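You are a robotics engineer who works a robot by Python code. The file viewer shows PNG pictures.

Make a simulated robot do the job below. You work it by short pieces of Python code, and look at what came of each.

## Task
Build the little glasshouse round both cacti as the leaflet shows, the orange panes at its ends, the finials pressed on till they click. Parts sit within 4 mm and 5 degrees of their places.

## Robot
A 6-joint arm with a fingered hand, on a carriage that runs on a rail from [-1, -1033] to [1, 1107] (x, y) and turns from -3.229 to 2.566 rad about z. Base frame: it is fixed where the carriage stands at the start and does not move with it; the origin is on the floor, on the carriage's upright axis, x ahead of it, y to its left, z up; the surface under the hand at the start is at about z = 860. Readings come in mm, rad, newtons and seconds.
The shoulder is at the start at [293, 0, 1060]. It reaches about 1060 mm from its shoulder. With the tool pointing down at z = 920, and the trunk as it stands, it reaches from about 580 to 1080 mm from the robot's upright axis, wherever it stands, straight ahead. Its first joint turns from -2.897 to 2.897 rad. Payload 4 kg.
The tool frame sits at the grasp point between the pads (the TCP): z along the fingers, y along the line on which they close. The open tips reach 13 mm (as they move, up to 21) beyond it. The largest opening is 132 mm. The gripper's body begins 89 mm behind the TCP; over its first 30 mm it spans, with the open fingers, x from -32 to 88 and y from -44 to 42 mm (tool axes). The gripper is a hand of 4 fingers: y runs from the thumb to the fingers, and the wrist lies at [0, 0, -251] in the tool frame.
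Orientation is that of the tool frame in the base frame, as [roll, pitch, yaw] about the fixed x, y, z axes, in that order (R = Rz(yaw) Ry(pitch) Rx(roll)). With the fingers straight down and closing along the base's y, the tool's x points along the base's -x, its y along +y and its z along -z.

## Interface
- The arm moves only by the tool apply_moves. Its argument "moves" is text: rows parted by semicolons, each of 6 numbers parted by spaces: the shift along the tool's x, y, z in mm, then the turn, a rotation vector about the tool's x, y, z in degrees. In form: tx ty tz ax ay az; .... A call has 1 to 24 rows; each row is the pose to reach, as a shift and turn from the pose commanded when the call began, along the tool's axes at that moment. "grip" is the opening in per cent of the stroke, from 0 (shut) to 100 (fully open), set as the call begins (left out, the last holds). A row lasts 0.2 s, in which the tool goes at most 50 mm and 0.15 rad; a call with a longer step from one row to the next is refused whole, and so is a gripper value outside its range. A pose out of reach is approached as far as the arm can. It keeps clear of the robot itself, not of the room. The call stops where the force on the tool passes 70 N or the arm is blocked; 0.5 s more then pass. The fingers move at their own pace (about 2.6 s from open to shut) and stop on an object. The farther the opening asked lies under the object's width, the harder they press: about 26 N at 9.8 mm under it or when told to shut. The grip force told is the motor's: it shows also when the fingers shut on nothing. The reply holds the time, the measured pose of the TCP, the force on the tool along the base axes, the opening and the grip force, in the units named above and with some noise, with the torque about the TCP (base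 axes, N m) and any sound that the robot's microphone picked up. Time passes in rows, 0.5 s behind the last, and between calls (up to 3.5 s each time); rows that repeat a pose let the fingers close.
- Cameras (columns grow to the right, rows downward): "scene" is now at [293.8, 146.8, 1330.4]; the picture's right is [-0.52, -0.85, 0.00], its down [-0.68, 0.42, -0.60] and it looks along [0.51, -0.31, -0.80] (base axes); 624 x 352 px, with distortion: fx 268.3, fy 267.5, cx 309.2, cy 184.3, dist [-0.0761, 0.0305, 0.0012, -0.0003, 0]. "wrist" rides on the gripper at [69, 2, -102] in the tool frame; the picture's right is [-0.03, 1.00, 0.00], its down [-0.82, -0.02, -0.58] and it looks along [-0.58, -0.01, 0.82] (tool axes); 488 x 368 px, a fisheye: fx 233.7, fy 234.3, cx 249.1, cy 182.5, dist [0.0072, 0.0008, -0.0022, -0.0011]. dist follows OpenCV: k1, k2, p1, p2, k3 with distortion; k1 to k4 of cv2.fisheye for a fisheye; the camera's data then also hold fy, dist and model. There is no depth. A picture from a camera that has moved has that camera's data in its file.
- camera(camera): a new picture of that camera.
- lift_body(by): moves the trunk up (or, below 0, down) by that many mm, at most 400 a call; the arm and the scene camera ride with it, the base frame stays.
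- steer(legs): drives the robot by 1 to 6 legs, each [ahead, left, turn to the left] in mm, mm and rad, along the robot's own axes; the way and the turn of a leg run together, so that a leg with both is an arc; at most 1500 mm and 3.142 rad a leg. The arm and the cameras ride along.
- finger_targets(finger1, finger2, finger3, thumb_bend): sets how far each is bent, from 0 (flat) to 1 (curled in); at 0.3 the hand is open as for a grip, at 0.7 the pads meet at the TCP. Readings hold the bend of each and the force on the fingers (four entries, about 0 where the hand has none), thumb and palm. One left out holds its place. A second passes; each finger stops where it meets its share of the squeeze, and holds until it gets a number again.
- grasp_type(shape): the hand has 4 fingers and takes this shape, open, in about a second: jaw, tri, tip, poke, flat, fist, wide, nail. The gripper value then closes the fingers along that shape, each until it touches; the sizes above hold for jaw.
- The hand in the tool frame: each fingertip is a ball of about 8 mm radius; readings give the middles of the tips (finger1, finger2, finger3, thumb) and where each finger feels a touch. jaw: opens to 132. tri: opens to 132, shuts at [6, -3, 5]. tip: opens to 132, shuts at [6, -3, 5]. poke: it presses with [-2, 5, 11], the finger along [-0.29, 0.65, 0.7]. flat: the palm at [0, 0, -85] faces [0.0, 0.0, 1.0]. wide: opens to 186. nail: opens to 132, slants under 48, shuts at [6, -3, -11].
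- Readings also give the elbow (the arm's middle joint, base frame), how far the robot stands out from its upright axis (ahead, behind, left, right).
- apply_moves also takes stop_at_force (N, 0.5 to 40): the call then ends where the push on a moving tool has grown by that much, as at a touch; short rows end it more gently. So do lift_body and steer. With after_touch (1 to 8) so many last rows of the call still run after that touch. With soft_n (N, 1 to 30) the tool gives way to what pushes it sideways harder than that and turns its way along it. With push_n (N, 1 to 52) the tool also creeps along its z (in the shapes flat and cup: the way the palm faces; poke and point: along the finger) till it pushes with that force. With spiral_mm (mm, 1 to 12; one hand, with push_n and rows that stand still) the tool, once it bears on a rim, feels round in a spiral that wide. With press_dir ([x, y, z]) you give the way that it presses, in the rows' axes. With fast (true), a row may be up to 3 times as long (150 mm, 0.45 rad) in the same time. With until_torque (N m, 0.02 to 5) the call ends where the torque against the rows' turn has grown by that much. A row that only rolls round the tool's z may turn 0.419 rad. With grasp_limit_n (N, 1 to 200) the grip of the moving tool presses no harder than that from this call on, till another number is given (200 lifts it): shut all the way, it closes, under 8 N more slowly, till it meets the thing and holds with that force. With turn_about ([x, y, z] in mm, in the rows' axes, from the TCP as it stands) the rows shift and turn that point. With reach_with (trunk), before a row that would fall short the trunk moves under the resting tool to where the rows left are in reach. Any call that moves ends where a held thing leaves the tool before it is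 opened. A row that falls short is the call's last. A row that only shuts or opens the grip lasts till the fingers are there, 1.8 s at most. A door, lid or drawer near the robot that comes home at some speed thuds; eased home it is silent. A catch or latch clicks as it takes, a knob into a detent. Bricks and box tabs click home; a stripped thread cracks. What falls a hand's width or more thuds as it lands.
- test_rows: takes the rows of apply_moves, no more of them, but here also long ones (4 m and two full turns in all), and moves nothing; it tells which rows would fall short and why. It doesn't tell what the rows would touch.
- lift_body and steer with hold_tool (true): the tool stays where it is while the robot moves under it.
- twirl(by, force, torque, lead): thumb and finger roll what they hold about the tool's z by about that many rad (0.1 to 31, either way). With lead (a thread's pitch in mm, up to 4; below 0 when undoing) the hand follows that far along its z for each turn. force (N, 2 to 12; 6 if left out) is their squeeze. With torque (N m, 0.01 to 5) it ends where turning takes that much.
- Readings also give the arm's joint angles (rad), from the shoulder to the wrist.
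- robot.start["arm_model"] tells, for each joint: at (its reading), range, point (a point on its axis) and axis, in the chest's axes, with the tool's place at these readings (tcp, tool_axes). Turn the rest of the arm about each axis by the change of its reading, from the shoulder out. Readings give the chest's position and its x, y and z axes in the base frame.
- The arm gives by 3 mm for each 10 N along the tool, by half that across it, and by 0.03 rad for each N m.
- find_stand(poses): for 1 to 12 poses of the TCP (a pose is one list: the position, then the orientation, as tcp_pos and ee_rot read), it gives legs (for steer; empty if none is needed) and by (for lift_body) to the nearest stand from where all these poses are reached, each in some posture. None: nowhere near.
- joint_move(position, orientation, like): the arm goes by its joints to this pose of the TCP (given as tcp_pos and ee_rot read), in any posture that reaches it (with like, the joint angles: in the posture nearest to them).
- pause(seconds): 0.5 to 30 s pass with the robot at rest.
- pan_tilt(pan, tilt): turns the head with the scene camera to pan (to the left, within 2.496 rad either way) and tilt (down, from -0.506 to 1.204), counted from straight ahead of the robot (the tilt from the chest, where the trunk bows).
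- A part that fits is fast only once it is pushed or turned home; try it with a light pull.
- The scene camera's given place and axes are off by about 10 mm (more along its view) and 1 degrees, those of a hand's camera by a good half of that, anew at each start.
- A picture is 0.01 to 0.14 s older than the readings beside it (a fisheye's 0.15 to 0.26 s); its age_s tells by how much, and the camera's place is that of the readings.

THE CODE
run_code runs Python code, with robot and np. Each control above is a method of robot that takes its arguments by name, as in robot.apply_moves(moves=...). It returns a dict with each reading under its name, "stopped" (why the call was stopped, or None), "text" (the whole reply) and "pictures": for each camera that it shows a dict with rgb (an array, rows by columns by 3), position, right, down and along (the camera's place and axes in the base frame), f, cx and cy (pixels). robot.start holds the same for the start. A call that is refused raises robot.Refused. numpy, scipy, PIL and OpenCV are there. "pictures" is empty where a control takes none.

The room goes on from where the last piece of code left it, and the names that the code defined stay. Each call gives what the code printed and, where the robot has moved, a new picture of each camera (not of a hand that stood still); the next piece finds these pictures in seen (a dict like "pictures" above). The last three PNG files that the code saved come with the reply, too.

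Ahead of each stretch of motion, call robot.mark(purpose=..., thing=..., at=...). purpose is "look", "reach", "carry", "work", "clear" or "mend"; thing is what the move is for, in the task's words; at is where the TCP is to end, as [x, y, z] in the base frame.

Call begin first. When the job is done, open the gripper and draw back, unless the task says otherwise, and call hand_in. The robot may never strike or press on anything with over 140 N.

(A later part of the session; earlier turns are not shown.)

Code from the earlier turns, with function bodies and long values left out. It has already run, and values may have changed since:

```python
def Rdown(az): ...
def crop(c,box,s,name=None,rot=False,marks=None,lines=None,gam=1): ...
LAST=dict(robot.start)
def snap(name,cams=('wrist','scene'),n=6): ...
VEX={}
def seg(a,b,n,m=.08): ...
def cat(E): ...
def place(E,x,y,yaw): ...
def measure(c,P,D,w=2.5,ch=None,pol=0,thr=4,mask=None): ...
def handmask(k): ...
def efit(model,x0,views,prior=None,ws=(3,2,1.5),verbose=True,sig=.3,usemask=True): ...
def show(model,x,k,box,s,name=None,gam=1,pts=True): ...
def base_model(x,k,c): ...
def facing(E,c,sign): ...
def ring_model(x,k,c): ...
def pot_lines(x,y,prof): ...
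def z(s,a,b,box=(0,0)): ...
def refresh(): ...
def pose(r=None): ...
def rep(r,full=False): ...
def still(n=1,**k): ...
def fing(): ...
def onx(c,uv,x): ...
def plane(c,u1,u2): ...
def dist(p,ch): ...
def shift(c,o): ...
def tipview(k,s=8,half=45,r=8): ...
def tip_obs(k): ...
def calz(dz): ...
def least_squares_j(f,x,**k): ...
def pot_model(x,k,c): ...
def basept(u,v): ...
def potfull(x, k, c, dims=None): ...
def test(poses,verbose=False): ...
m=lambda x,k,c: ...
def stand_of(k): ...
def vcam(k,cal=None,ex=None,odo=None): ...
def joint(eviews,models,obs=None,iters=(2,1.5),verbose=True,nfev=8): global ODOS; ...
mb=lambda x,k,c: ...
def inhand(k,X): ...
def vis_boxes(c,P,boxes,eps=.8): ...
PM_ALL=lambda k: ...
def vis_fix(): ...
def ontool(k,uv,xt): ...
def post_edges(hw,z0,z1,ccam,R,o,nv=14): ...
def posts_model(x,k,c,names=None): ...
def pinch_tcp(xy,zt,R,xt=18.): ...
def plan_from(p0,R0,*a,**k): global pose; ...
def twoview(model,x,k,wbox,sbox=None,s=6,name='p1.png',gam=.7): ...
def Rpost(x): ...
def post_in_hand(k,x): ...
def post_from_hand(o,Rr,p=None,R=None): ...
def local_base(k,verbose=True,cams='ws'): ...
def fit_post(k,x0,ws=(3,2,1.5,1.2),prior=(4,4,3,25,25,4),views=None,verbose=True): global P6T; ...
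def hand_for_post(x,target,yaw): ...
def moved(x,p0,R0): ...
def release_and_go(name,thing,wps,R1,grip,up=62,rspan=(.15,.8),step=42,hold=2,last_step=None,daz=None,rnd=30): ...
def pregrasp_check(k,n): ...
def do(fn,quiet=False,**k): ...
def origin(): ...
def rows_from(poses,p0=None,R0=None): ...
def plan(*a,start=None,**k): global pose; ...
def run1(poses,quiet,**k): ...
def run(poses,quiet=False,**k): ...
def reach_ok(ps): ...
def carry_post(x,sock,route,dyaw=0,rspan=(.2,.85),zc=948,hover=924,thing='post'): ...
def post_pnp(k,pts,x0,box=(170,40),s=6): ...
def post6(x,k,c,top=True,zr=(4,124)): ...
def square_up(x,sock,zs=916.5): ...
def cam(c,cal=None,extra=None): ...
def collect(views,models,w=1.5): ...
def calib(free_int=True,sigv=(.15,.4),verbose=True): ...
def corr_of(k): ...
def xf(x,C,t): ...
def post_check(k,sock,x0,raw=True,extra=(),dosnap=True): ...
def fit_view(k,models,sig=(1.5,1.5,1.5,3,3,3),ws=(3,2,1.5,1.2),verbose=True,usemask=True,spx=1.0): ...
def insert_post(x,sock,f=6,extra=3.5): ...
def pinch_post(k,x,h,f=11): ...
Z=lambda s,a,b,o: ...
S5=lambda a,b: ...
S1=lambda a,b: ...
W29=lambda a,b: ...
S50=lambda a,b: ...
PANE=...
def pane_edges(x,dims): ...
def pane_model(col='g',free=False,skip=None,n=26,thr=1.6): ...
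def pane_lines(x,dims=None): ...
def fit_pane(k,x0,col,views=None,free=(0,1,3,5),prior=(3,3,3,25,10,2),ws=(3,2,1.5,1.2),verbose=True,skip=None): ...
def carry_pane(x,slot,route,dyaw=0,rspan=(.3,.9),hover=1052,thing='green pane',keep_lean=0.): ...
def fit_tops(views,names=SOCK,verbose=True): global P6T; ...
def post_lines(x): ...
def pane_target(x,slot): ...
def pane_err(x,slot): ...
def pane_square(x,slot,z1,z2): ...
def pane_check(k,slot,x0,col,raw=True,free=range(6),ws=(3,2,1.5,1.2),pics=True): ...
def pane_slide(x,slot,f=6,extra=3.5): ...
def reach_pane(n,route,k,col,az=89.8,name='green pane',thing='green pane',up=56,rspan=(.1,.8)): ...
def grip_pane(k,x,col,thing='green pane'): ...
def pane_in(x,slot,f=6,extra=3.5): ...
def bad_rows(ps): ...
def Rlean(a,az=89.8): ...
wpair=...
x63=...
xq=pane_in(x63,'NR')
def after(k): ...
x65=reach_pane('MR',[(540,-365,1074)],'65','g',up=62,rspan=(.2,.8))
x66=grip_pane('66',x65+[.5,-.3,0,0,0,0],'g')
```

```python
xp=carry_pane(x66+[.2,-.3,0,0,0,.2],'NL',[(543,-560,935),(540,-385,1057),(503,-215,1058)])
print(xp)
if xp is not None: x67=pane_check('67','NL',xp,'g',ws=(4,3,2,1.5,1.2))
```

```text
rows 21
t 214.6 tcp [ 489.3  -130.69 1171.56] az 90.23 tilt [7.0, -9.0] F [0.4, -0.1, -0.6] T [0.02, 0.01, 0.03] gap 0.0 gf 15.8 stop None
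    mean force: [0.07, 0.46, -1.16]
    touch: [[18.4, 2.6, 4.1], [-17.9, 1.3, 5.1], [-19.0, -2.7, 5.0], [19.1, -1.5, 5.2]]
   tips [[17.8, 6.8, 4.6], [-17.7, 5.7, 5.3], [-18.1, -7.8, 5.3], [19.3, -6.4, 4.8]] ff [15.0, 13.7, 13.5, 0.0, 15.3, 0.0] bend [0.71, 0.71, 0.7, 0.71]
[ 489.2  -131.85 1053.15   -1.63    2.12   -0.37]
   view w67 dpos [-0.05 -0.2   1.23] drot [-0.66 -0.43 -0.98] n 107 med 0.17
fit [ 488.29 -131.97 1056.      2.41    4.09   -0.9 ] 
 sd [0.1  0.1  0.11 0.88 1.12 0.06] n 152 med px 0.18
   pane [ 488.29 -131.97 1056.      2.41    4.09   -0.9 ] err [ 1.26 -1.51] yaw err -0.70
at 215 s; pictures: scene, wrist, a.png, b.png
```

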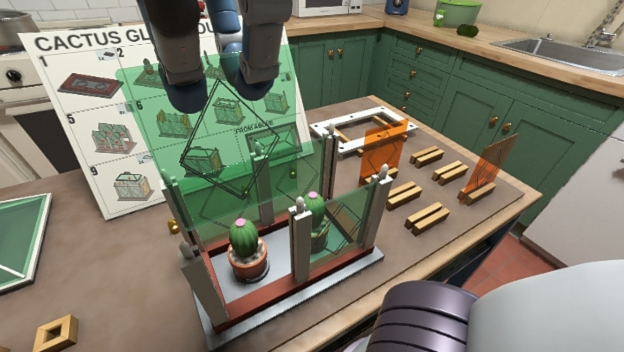

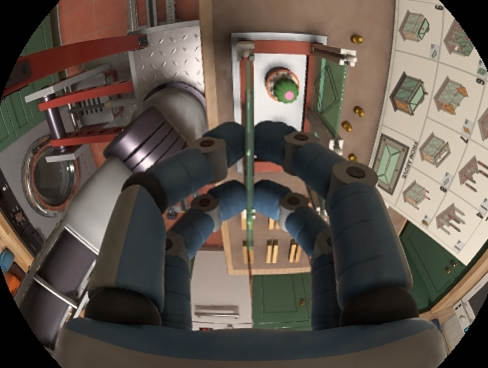

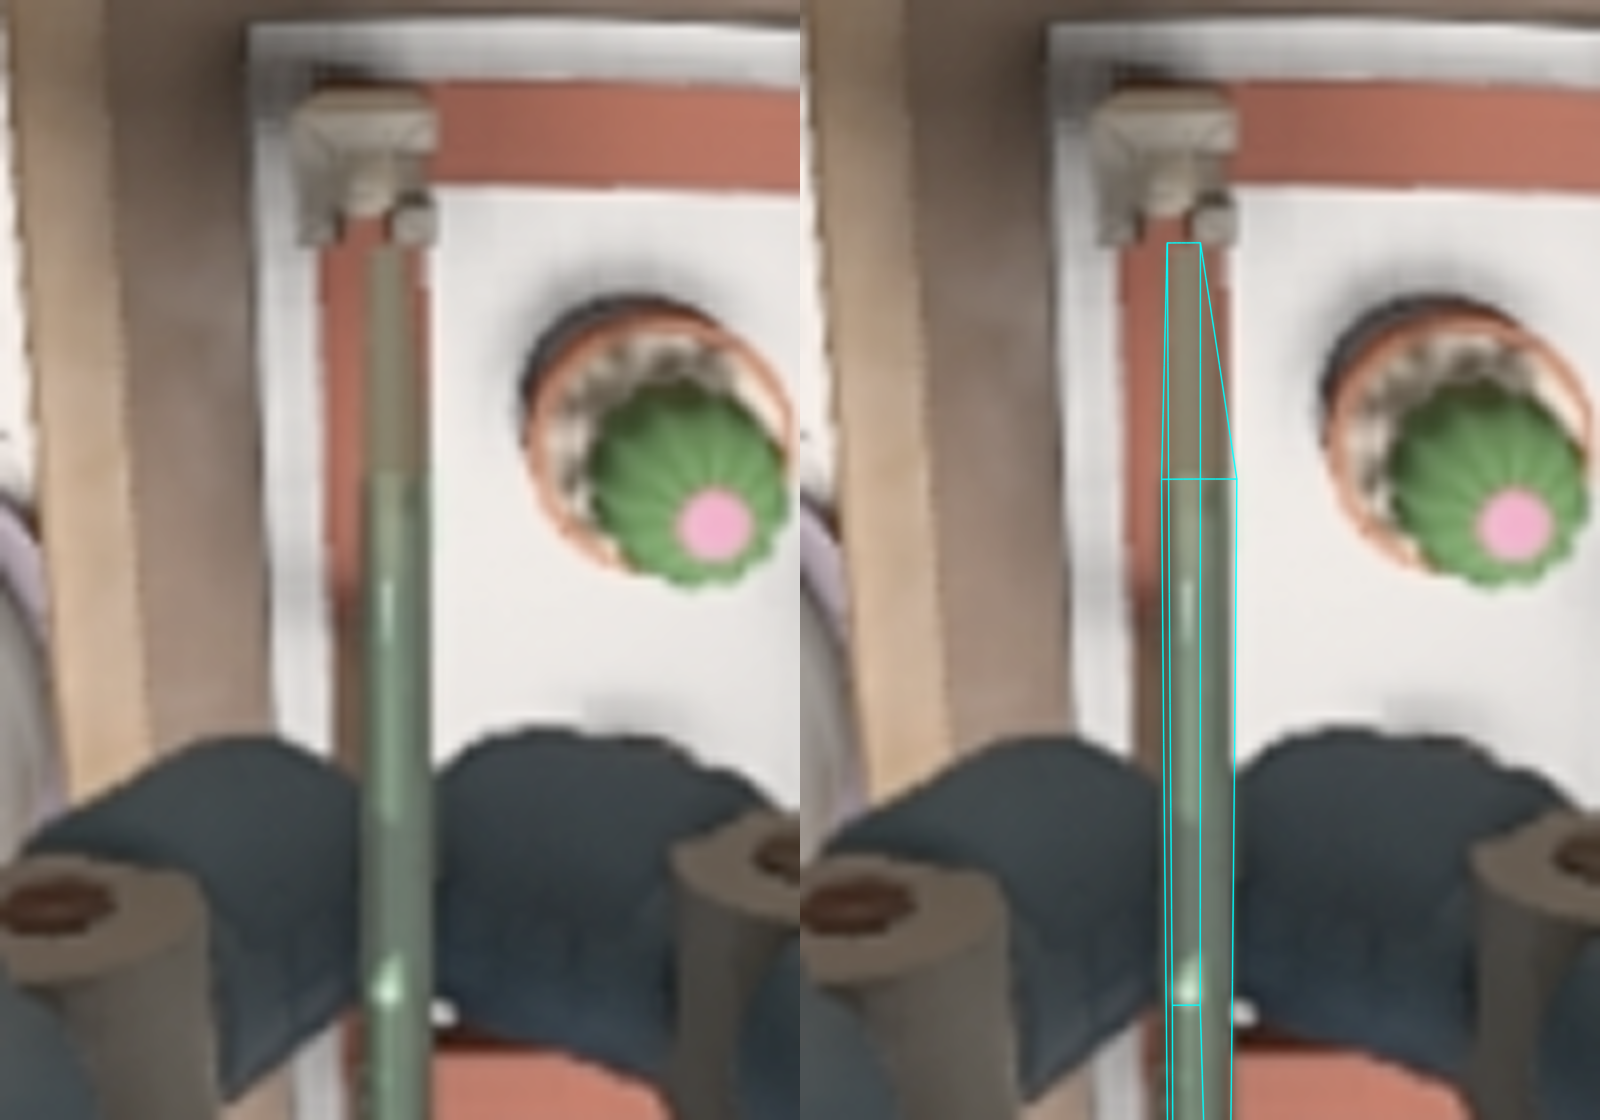

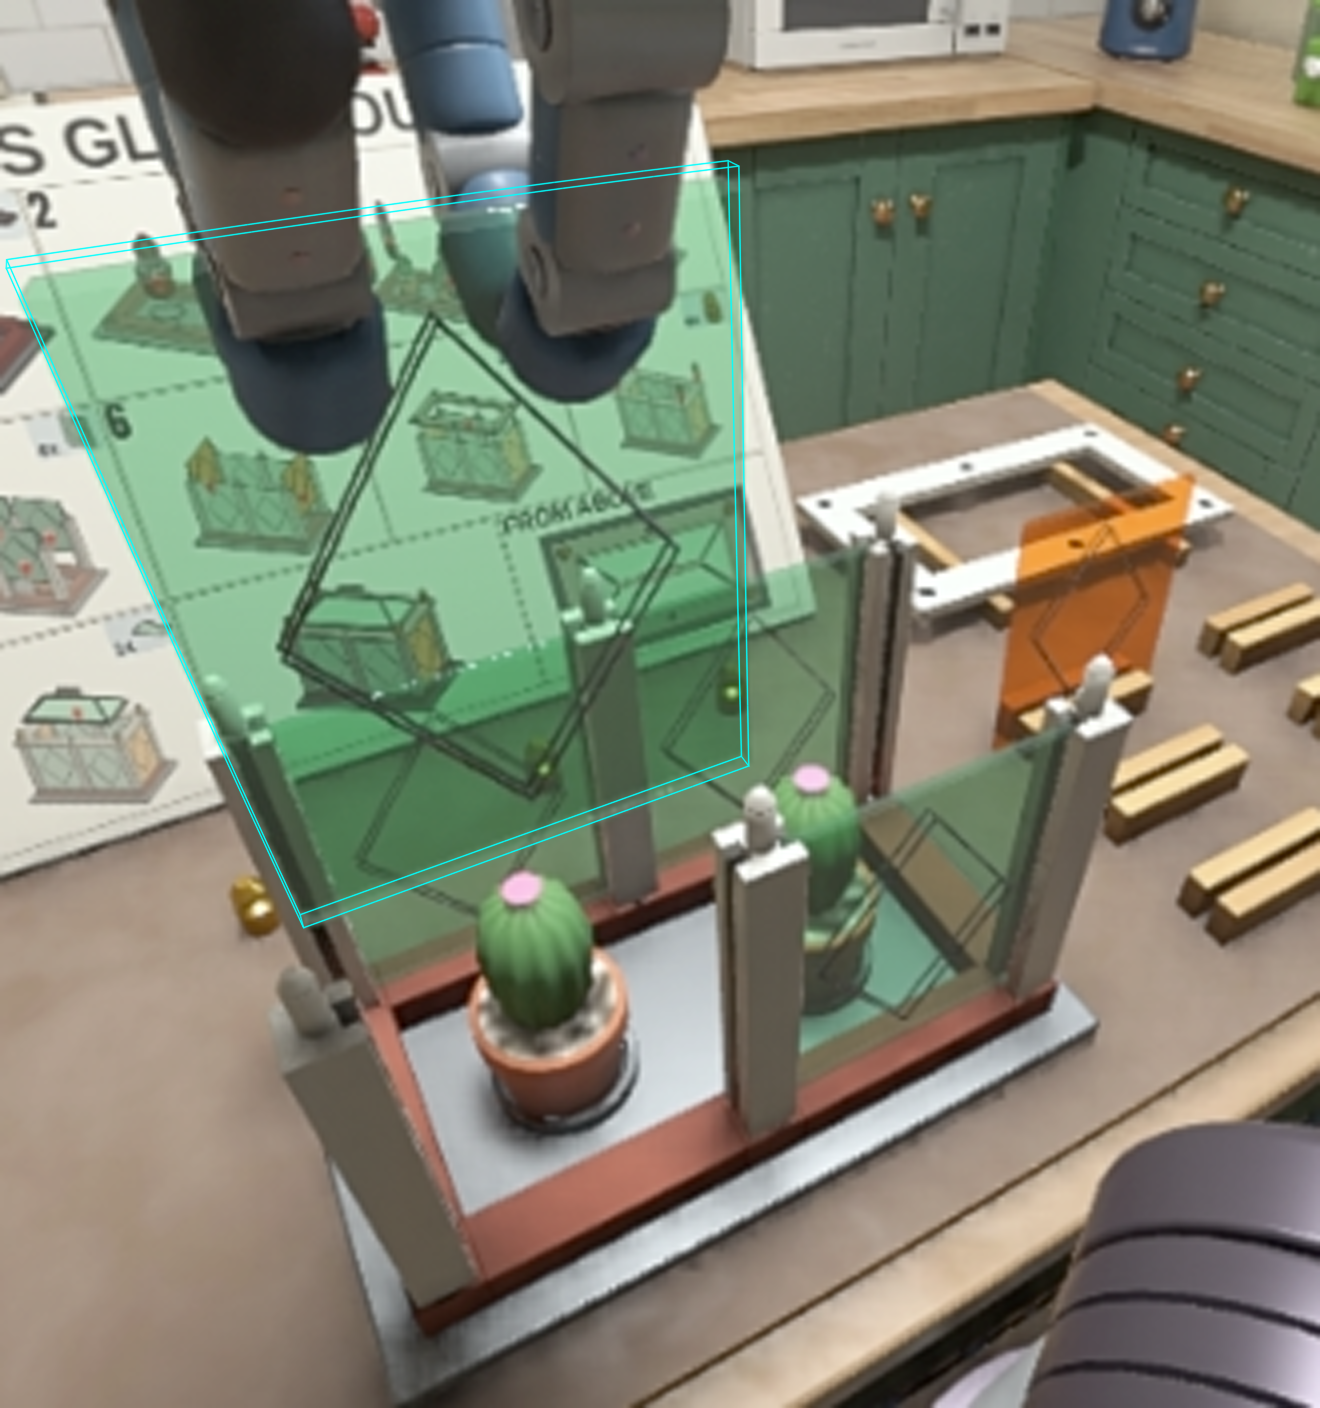

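```python
PD=np.array([3.75,100.,125.5])
xq=pane_in(x67+[.6,.3,0,0,0,0],'NL'); fing(); print(xq)
after('68')
```

```text
shift [-2.15  0.73 -6.  ]
t 222.0 tcp [ 487.56 -128.99 1013.59] az 90.92 tilt [10.2, -2.0] F [0.0, 1.1, 0.6] T [-0.06, -0.01, 0.03] gap 0.0 gf 16.2 stop stopped in row 23: the force on the tool changed by as much as was asked; the commanded pose now lies on the row's line, as far along as the tool got
    touch: [[19.1, 2.5, 4.7], [-18.0, 0.7, 3.8], [-18.5, -2.9, 4.9], [19.1, -1.5, 5.0]]
    stopped in row 23: the force on the tool changed by as much as was asked; the commanded pose now lies on the row's line, as far along as the tool got
   went down 158.0 of 160.2
   tips [[17.4, 7.3, 4.4], [-17.8, 6.1, 4.3], [-18.1, -7.8, 5.3], [19.3, -6.4, 4.8]] ff [16.7, 14.0, 13.4, 0.0, 17.1, 0.0] bend [0.71, 0.71, 0.7, 0.71]
[ 487.53 -129.17  898.03   -0.78   -2.79   -0.22]
at 222 s; pictures: scene, wrist, a.png, b.png
```

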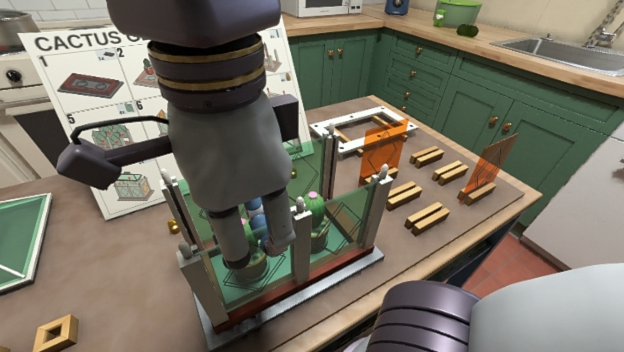

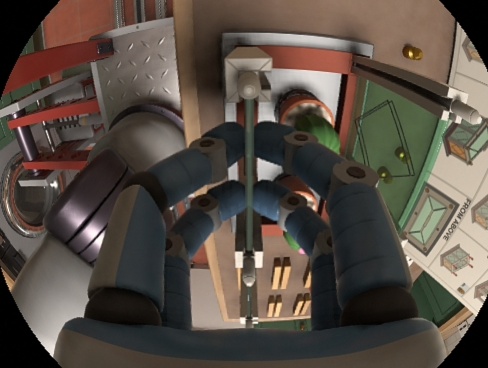

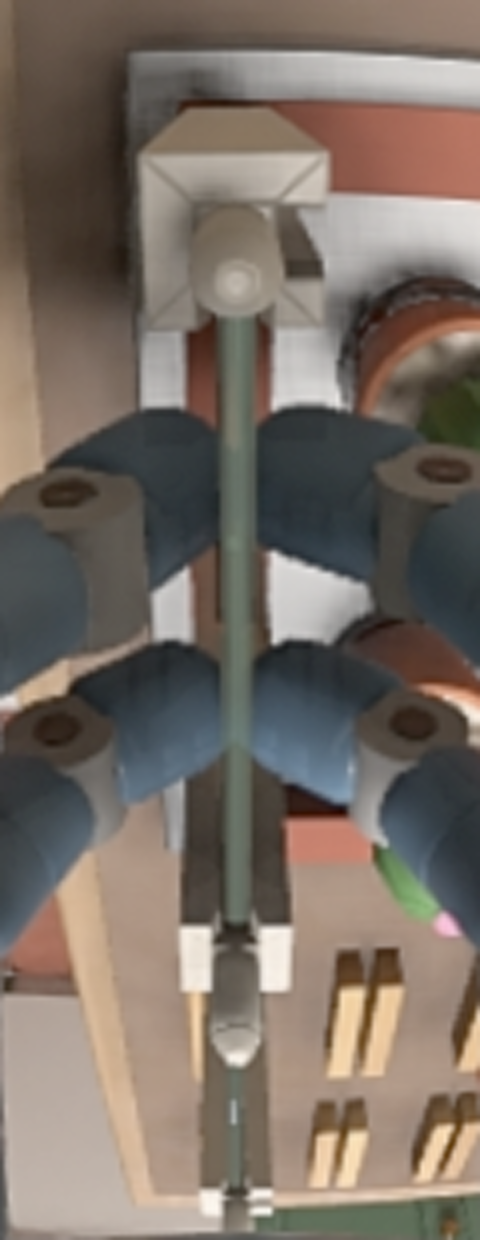

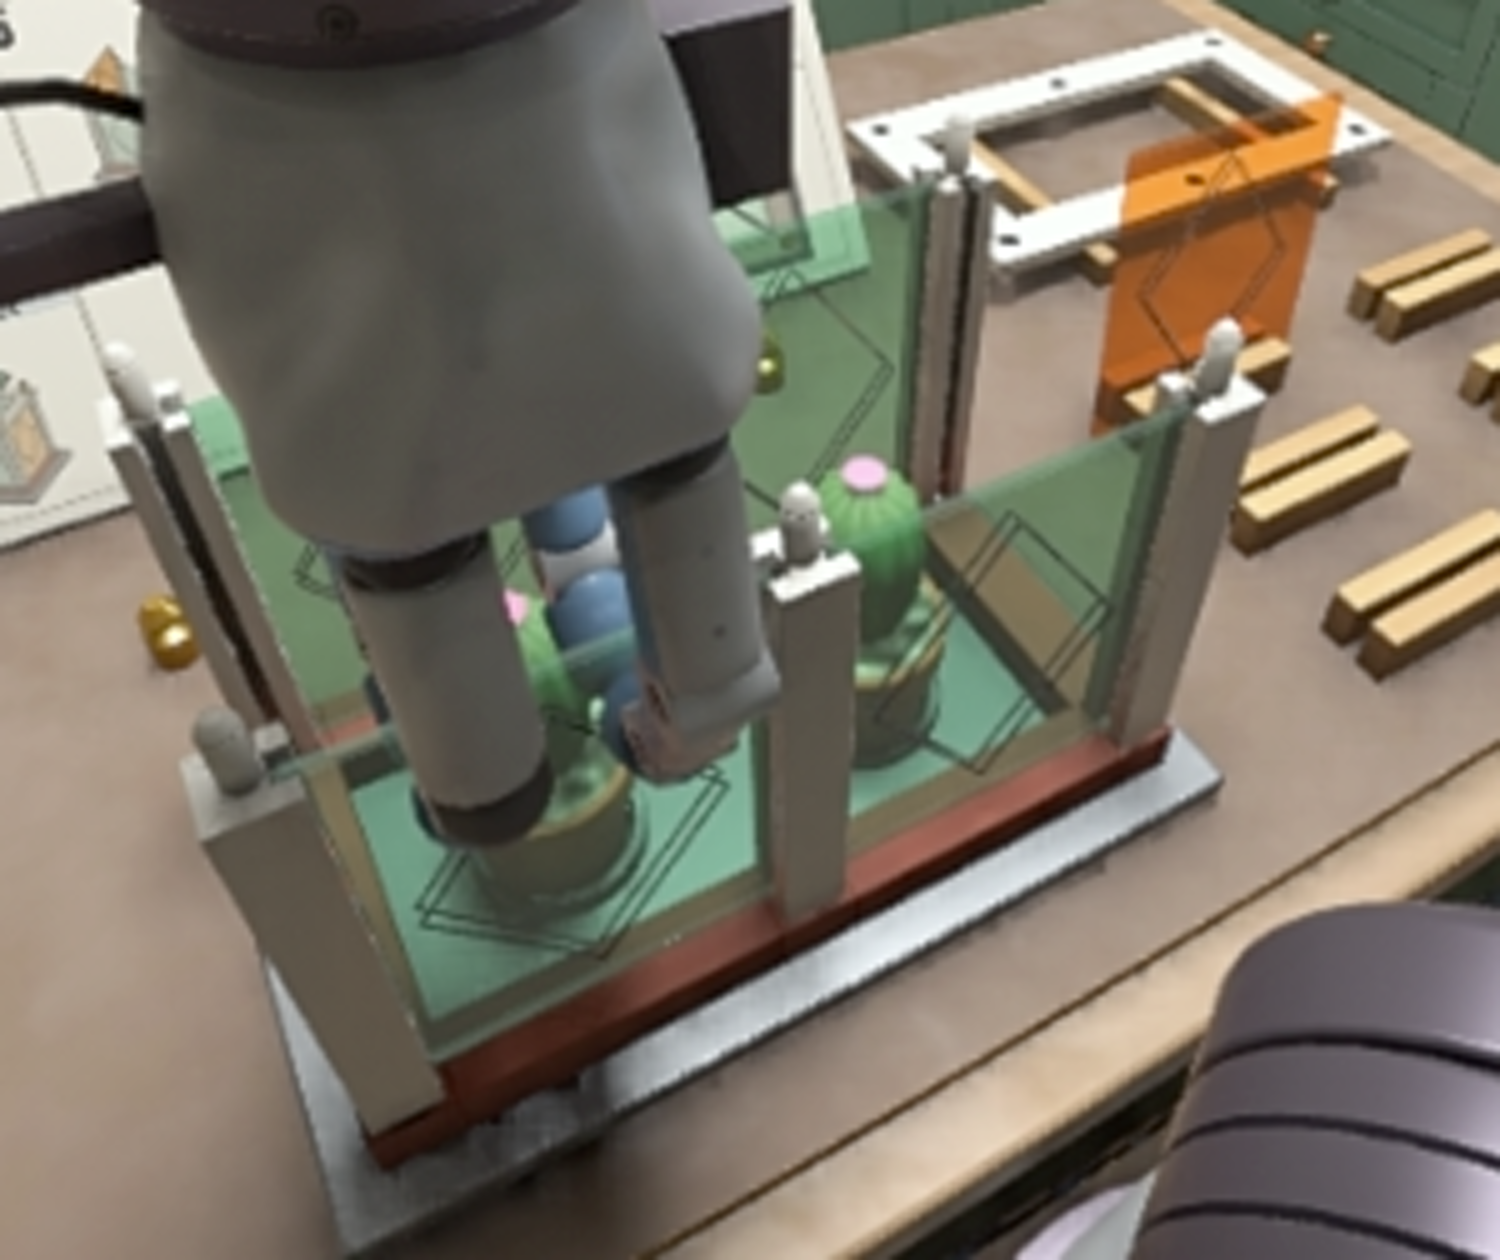

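```python
def reach_pane(n,route,k,col,R1=None,name='green pane',thing='green pane',up=58,rspan=(.1,.8),zt=986.):
    R1=Rdown(89.8) if R1 is None else R1; t=np.r_[PANE[n],zt]; wps=[np.array(q,float) for q in route]+[np.r_[t[:2],1040],t]
    p,R=pose()
    if not reach_ok(plan(wps,R1,start=(p+[0,0,up],R),step=42,astep=.145,rnd=30,rspan=rspan)): return None
    r=release_and_go(name,thing,wps,R1,27,up=up,rspan=rspan)
    snap(k); VEX['s'+k]=VEX['s50']
    x=fit_pane(k,np.r_[PANE[n][0]-.8,PANE[n][1],870,45,0,-.3],col,ws=(4,3,2,1.5,1.2))
    p,R=pose(); print('   pane',x,'hand',p); wpair(k,x,(200,30,300,280))
    return x
x69=reach_pane('FL',[(565,-335,1072)],'69','o',thing='orange pane')
```

```text
t 227.3 tcp [ 608.78 -435.52  986.29] az 89.88 tilt [-6.8, 1.3] F [0.1, -0.6, 0.6] T [-0.02, -0.01, -0.02] gap 37.0 gf 0.1 stop None
    mean force: [-0.1, 0.33, -0.49]
fit [ 609.7  -435.58   55.65   -0.44] 
 sd [0.14 0.15 1.15 0.07] n 76 med px 0.20
   pane [ 609.7  -435.58  870.     55.65    0.     -0.44] hand [ 608.78 -435.52  986.29]
at 227 s; pictures: scene, wrist, a.png
```

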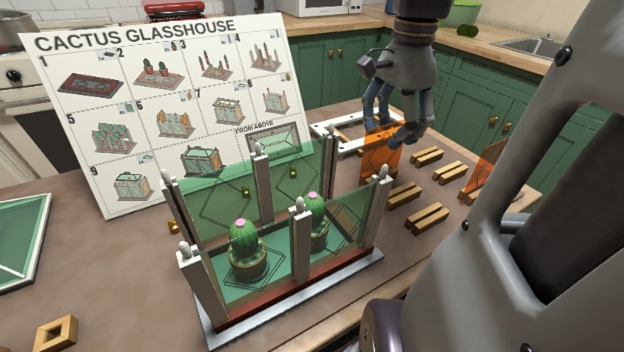

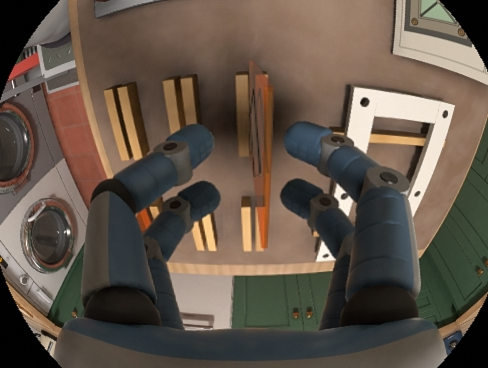

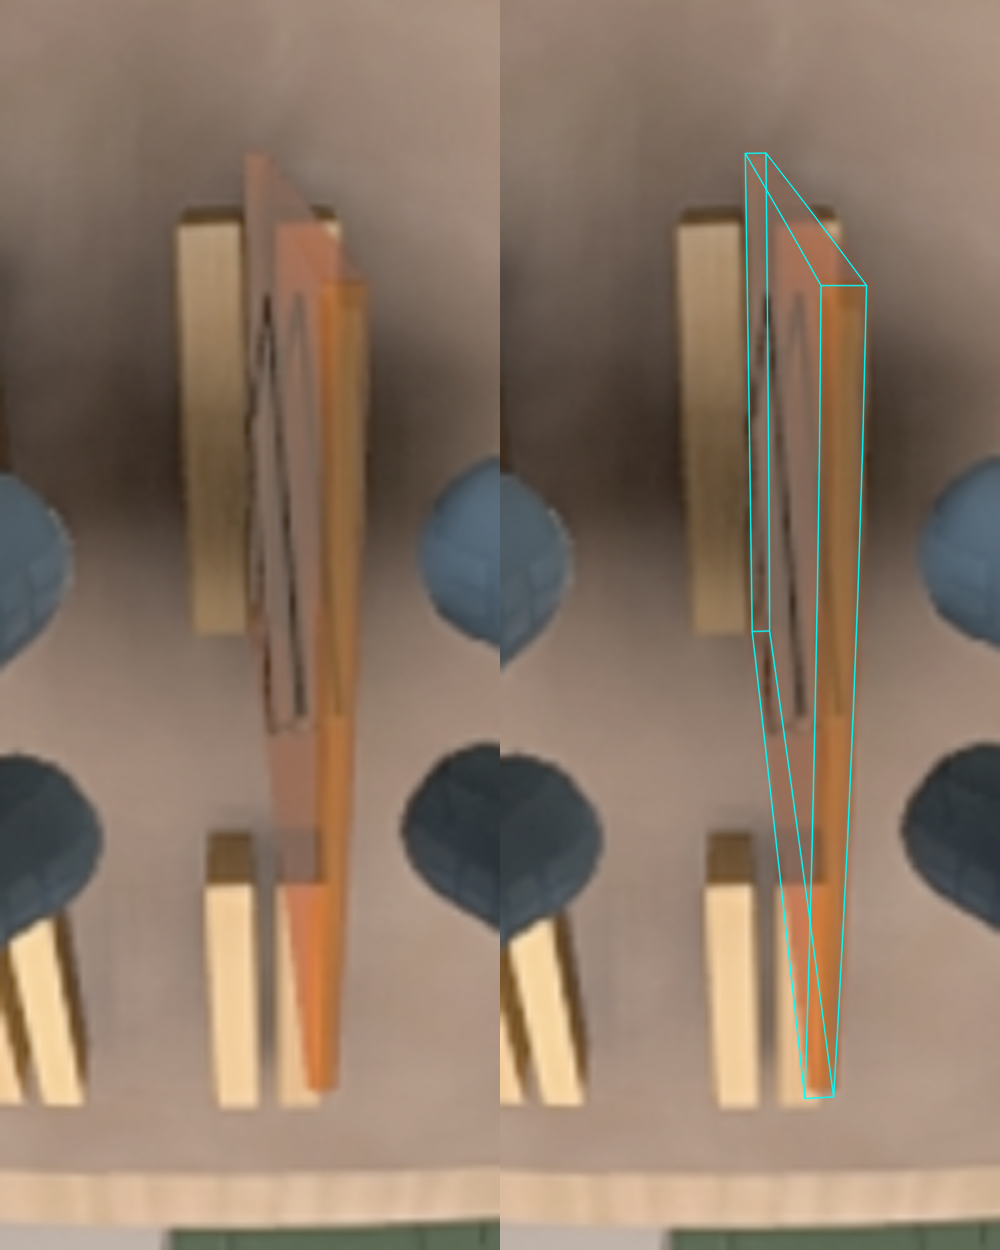

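```python
def grip_pane(k,x,col,thing='green pane'):
    p,R=pose(); t=np.r_[x[0]+.2,x[1],p[2]]
    robot.mark(purpose='reach',thing=thing,at=list(t))
    r=run([(t,R)]*11,grip=0,grasp_limit_n=16)
    if min(np.array(LAST['finger forces'])[[0,1,2,4]])<9: still(2)
    fing(); snap(k); VEX['s'+k]=VEX['s50']; p,R=pose()
    x=fit_pane(k,np.r_[x[:2],870.5,(p[0]+.5-x[0])/.115,0,x[5]],col); print('   pane',x); wpair(k,x,(200,30,300,280))
    return x
x70=grip_pane('70',x69+[.3,.3,0,0,0,0],'o','orange pane')
```

```text
t 229.6 tcp [ 609.22 -435.56  986.25] az 89.88 tilt [-7.4, 1.7] F [-0.2, 0.0, -0.7] T [-0.02, -0.01, -0.03] gap 0.0 gf 16.1 stop None
    mean force: [0.08, -0.15, 0.2]
    touch: [[19.0, 3.1, 4.7], [-17.8, 3.4, 4.5], [-18.6, -1.7, 4.3], [17.8, 0.1, 4.5]]
   tips [[18.8, 8.0, 4.2], [-18.5, 7.7, 4.0], [-18.0, -7.4, 3.9], [17.7, -6.4, 4.7]] ff [14.8, 14.0, 13.7, 0.0, 15.1, 0.1] bend [0.7, 0.7, 0.71, 0.7]
fit [ 607.81 -436.79   15.44   -1.87] 
 sd [0.12 0.12 0.9  0.09] n 74 med px 0.15
   pane [ 607.81 -436.79  870.5    15.44    0.     -1.87]
at 230 s; pictures: scene, wrist, a.png
```

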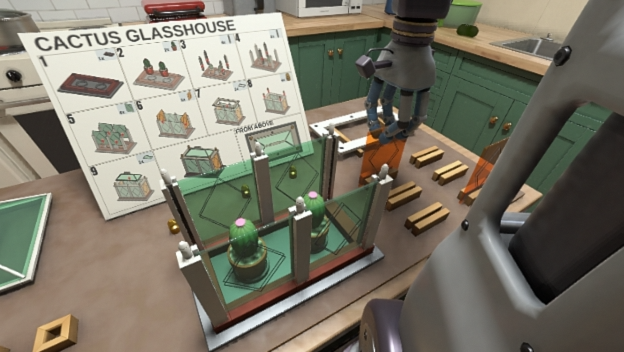

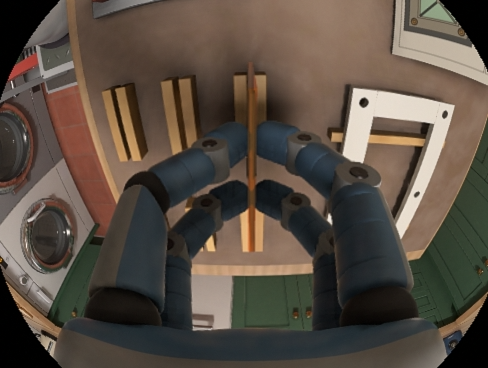

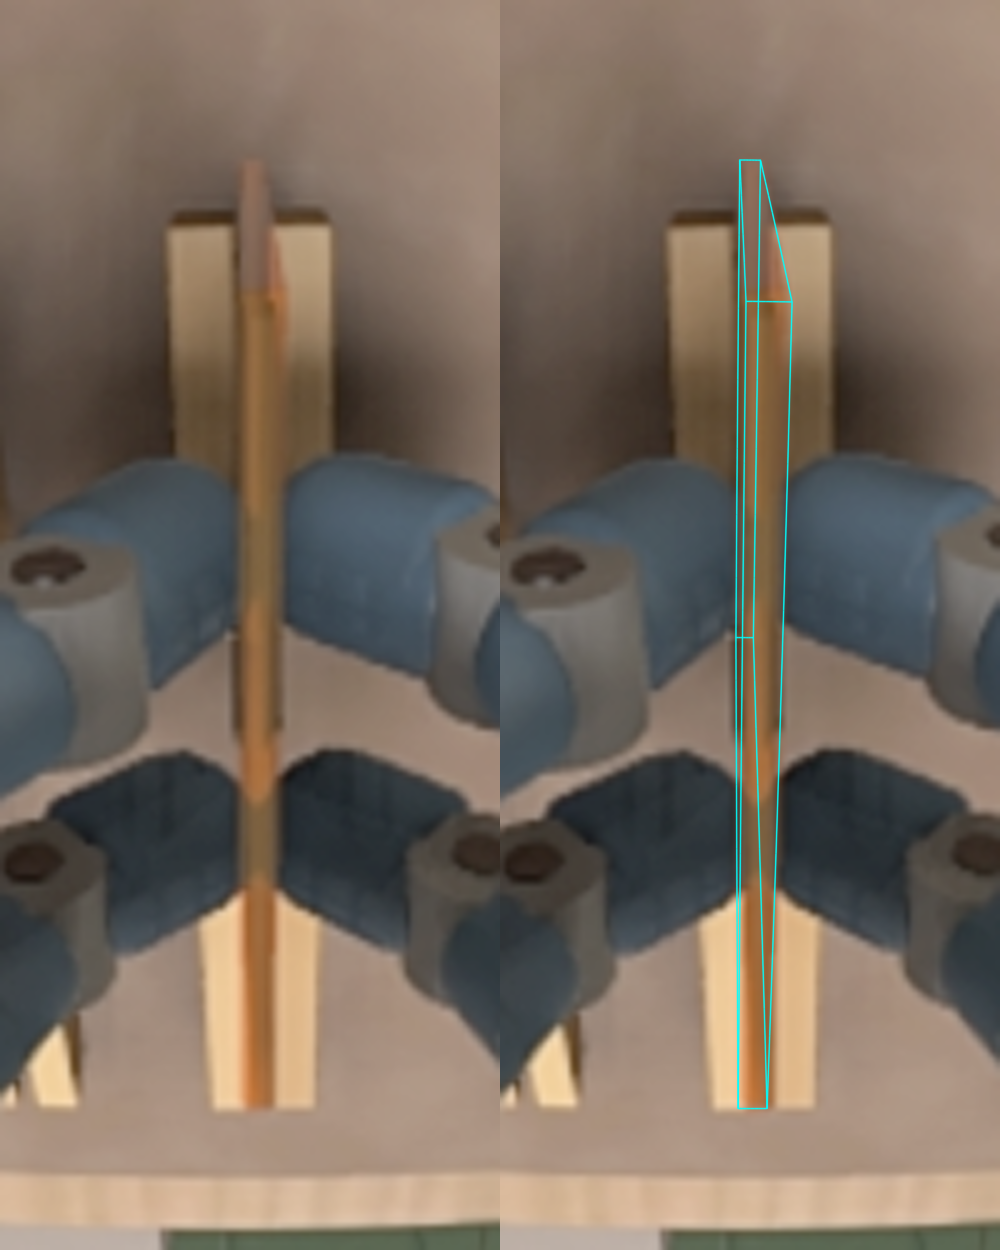

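```python
x70=np.r_[608.8,-436.2,870.5,8,0,-1.0]
xp=carry_pane(x70,'L',[(608,-432,985),(596,-380,1058),(552,-140,1059)],dyaw=-90,rspan=(.2,.92),thing='orange pane',hover=1053)
print(xp)
if xp is not None: x71=pane_check('71','L',xp,'o',ws=(4,3,2,1.5,1.2))
```

```text
rows 21
t 234.1 tcp [ 545.72  -75.54 1167.56] az 0.72 tilt [8.5, -5.7] F [-0.3, 0.1, -1.0] T [-0.03, 0.01, -0.01] gap 0.0 gf 16.0 stop None
    mean force: [0.12, 0.1, -1.09]
    touch: [[18.6, 2.5, 5.2], [-17.6, 3.2, 4.2], [-19.6, -1.0, 4.4], [17.9, -0.7, 4.4]]
   tips [[18.8, 8.0, 4.2], [-18.5, 7.7, 4.0], [-18.0, -7.4, 3.9], [17.7, -6.4, 4.7]] ff [14.7, 13.5, 13.3, 0.1, 15.0, 0.0] bend [0.7, 0.7, 0.71, 0.7]
[ 545.87  -76.65 1051.82   -6.77    5.09  -90.16]
   view w71 dpos [-0.65 -0.02  0.06] drot [ 0.32  1.19 -1.4 ] n 133 med 0.20
fit [ 544.05  -76.45 1051.96    0.75    1.88  -90.42] 
 sd [0.19 0.07 0.13 3.35 0.73 0.04] n 129 med px 0.24
   pane [ 544.05  -76.45 1051.96    0.75    1.88  -90.42] err [ 1.83 -0.8 ] yaw err -0.22
at 234 s; pictures: scene, wrist, a.png, b.png
```

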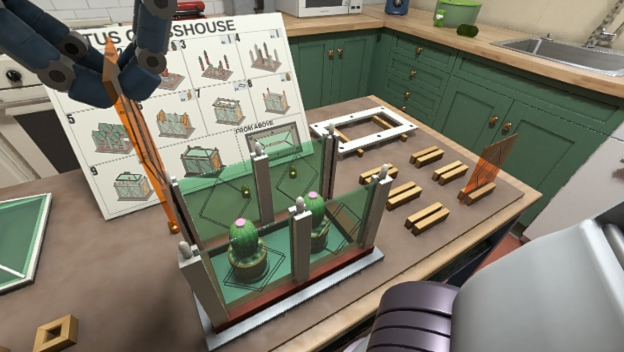

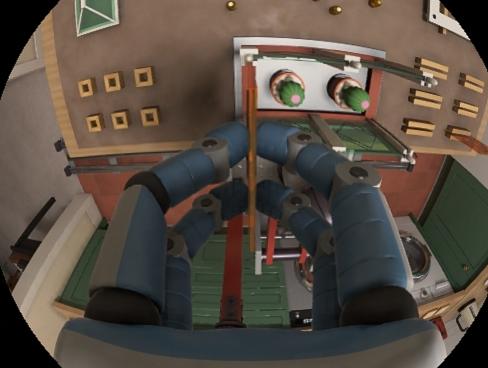

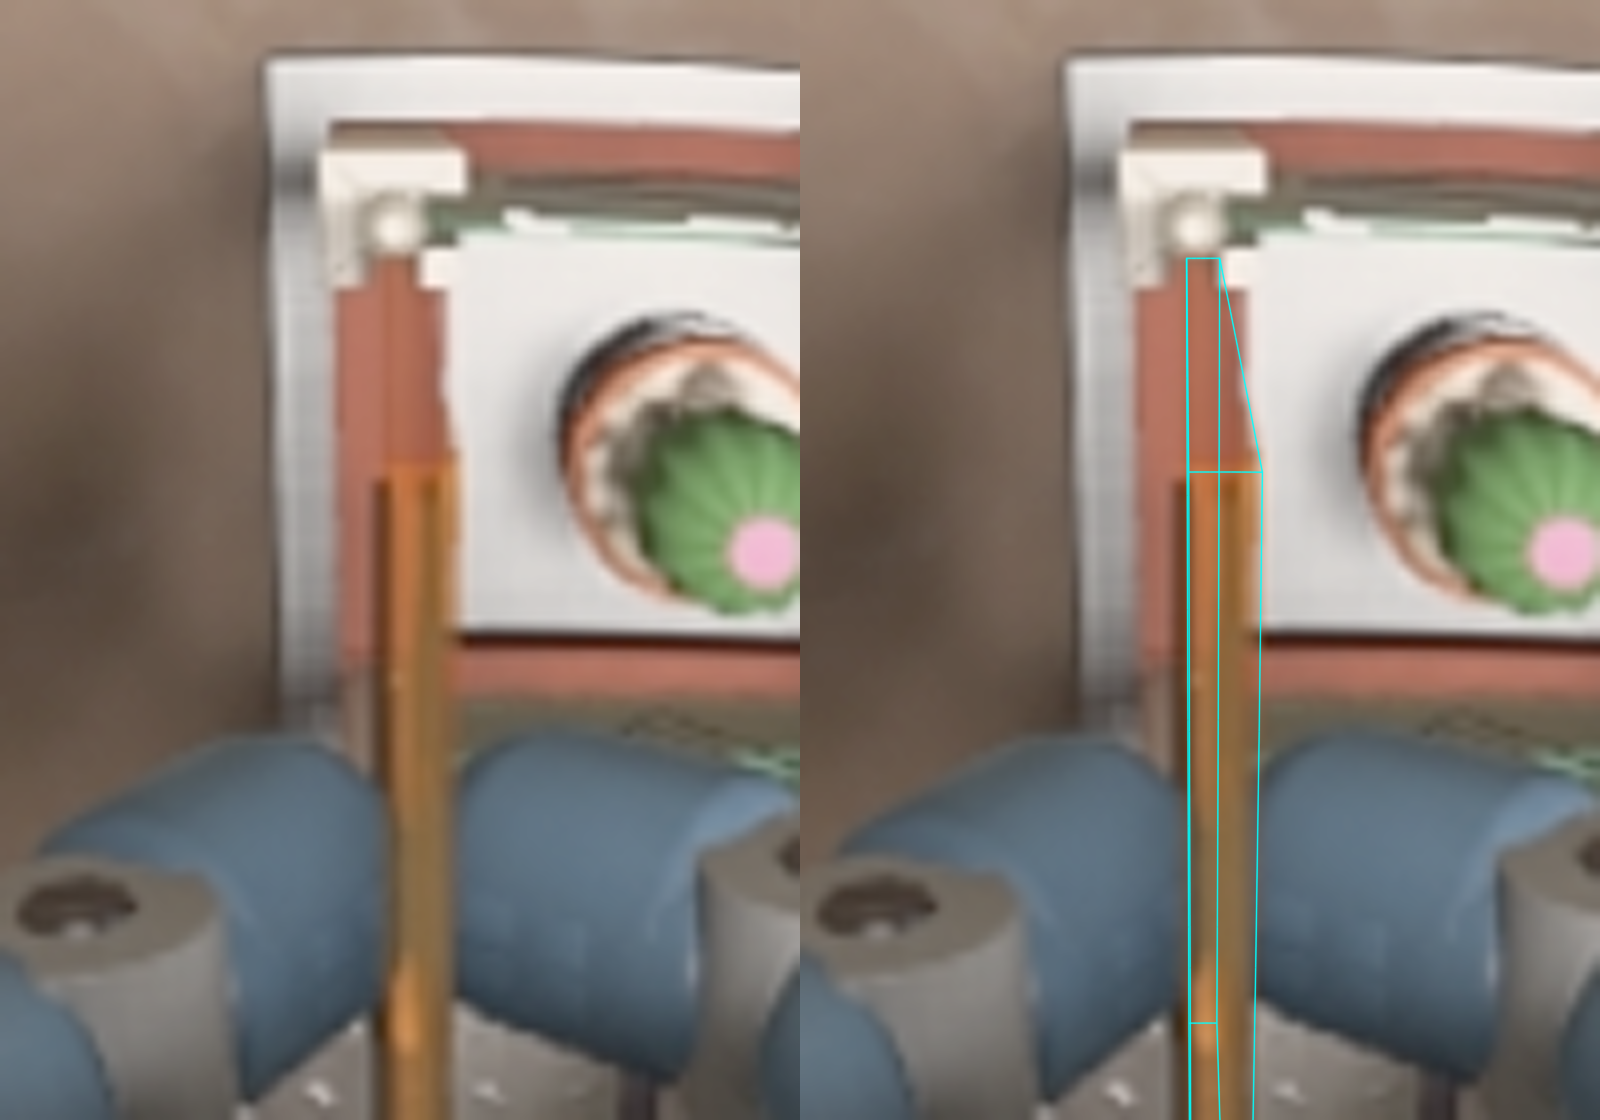

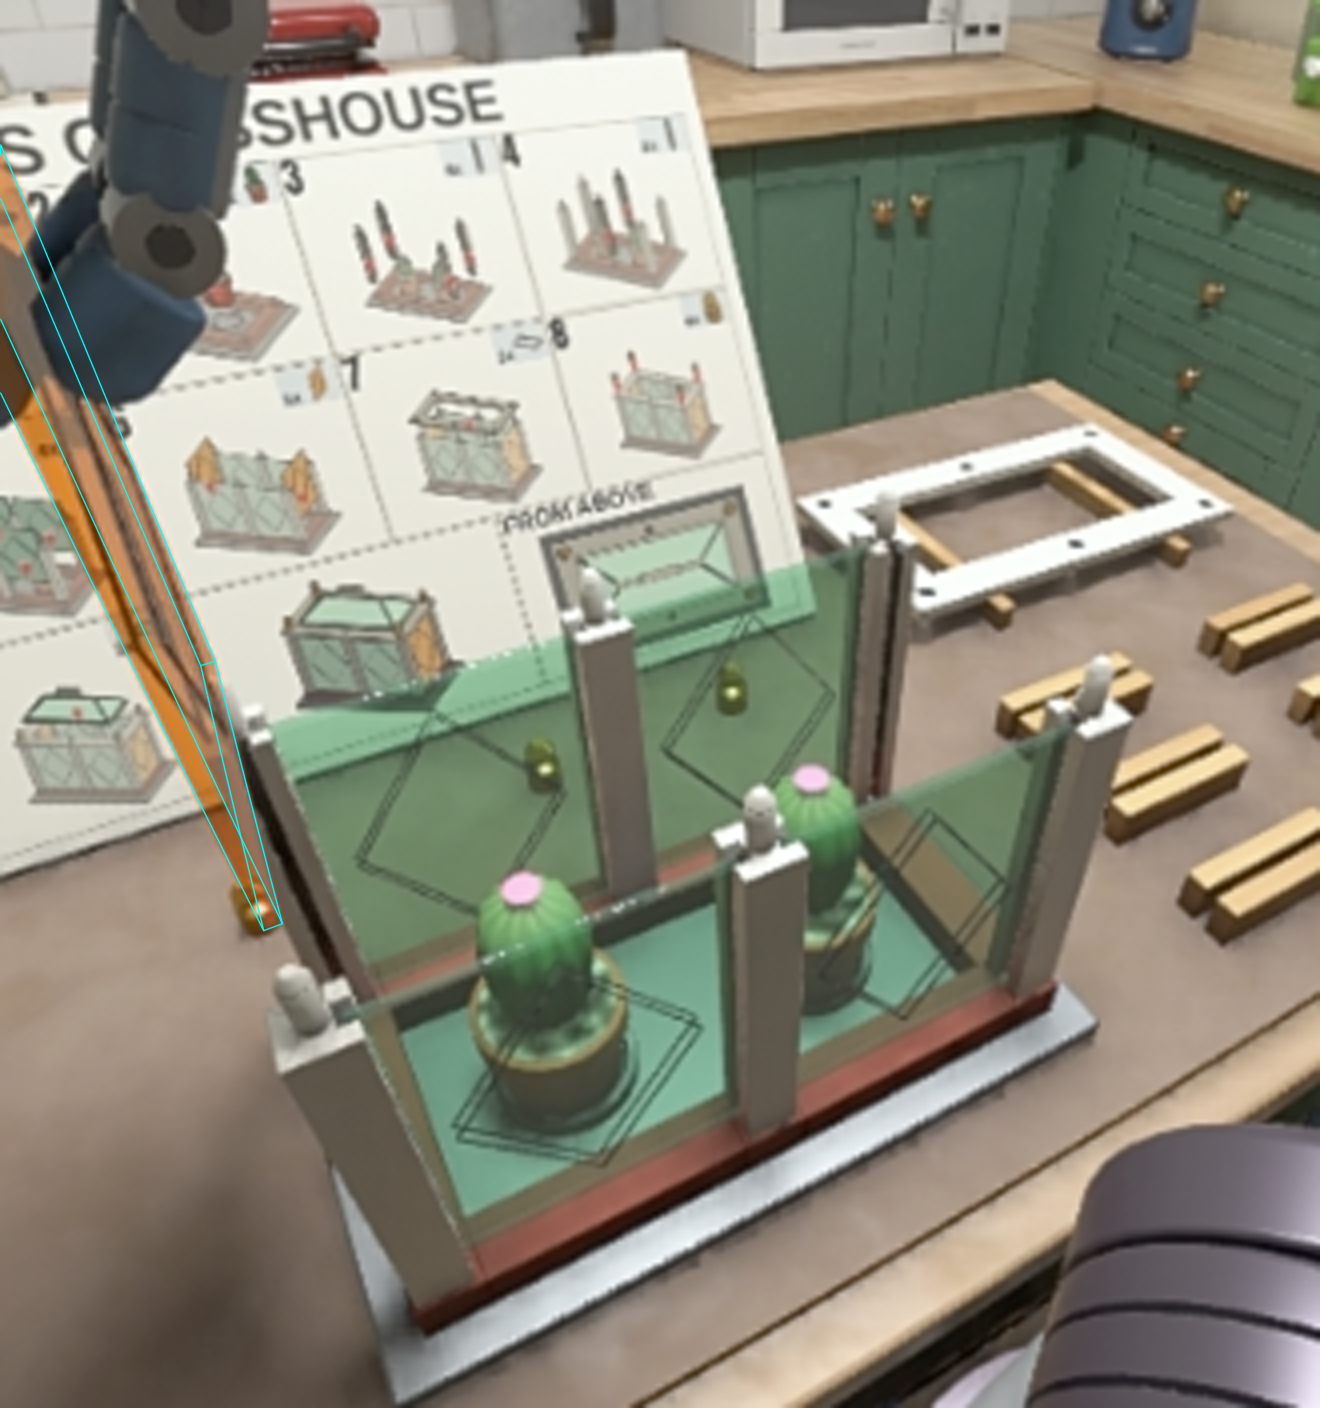

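```python
xq=pane_in(x71+[.5,.2,0,0,0,0],'L'); fing(); print(xq)
after('72')
```

```text
shift [-2.42  0.38 -2.  ]
t 241.5 tcp [ 542.71  -73.39 1013.22] az 0.77 tilt [7.4, -3.7] F [0.1, 0.2, -0.8] T [0.03, 0.03, 0.0] gap 0.0 gf 16.0 stop stopped in row 23: the force on the tool changed by as much as was asked; the commanded pose now lies on the row's line, as far along as the tool got
    touch: [[18.9, 2.2, 5.3], [-17.9, 1.4, 4.1], [-18.8, -2.5, 4.9], [18.0, -1.1, 5.0]]
    stopped in row 23: the force on the tool changed by as much as was asked; the commanded pose now lies on the row's line, as far along as the tool got
   went down 154.3 of 156.2
   tips [[18.8, 8.0, 4.2], [-18.0, 6.6, 3.5], [-17.8, -7.1, 4.9], [19.2, -5.9, 4.9]] ff [16.5, 13.6, 13.3, 0.0, 16.6, 0.0] bend [0.7, 0.7, 0.71, 0.7]
[541.42 -73.87 897.62   1.8   -0.09 -90.37]
at 242 s; pictures: scene, wrist, a.png, b.png
```

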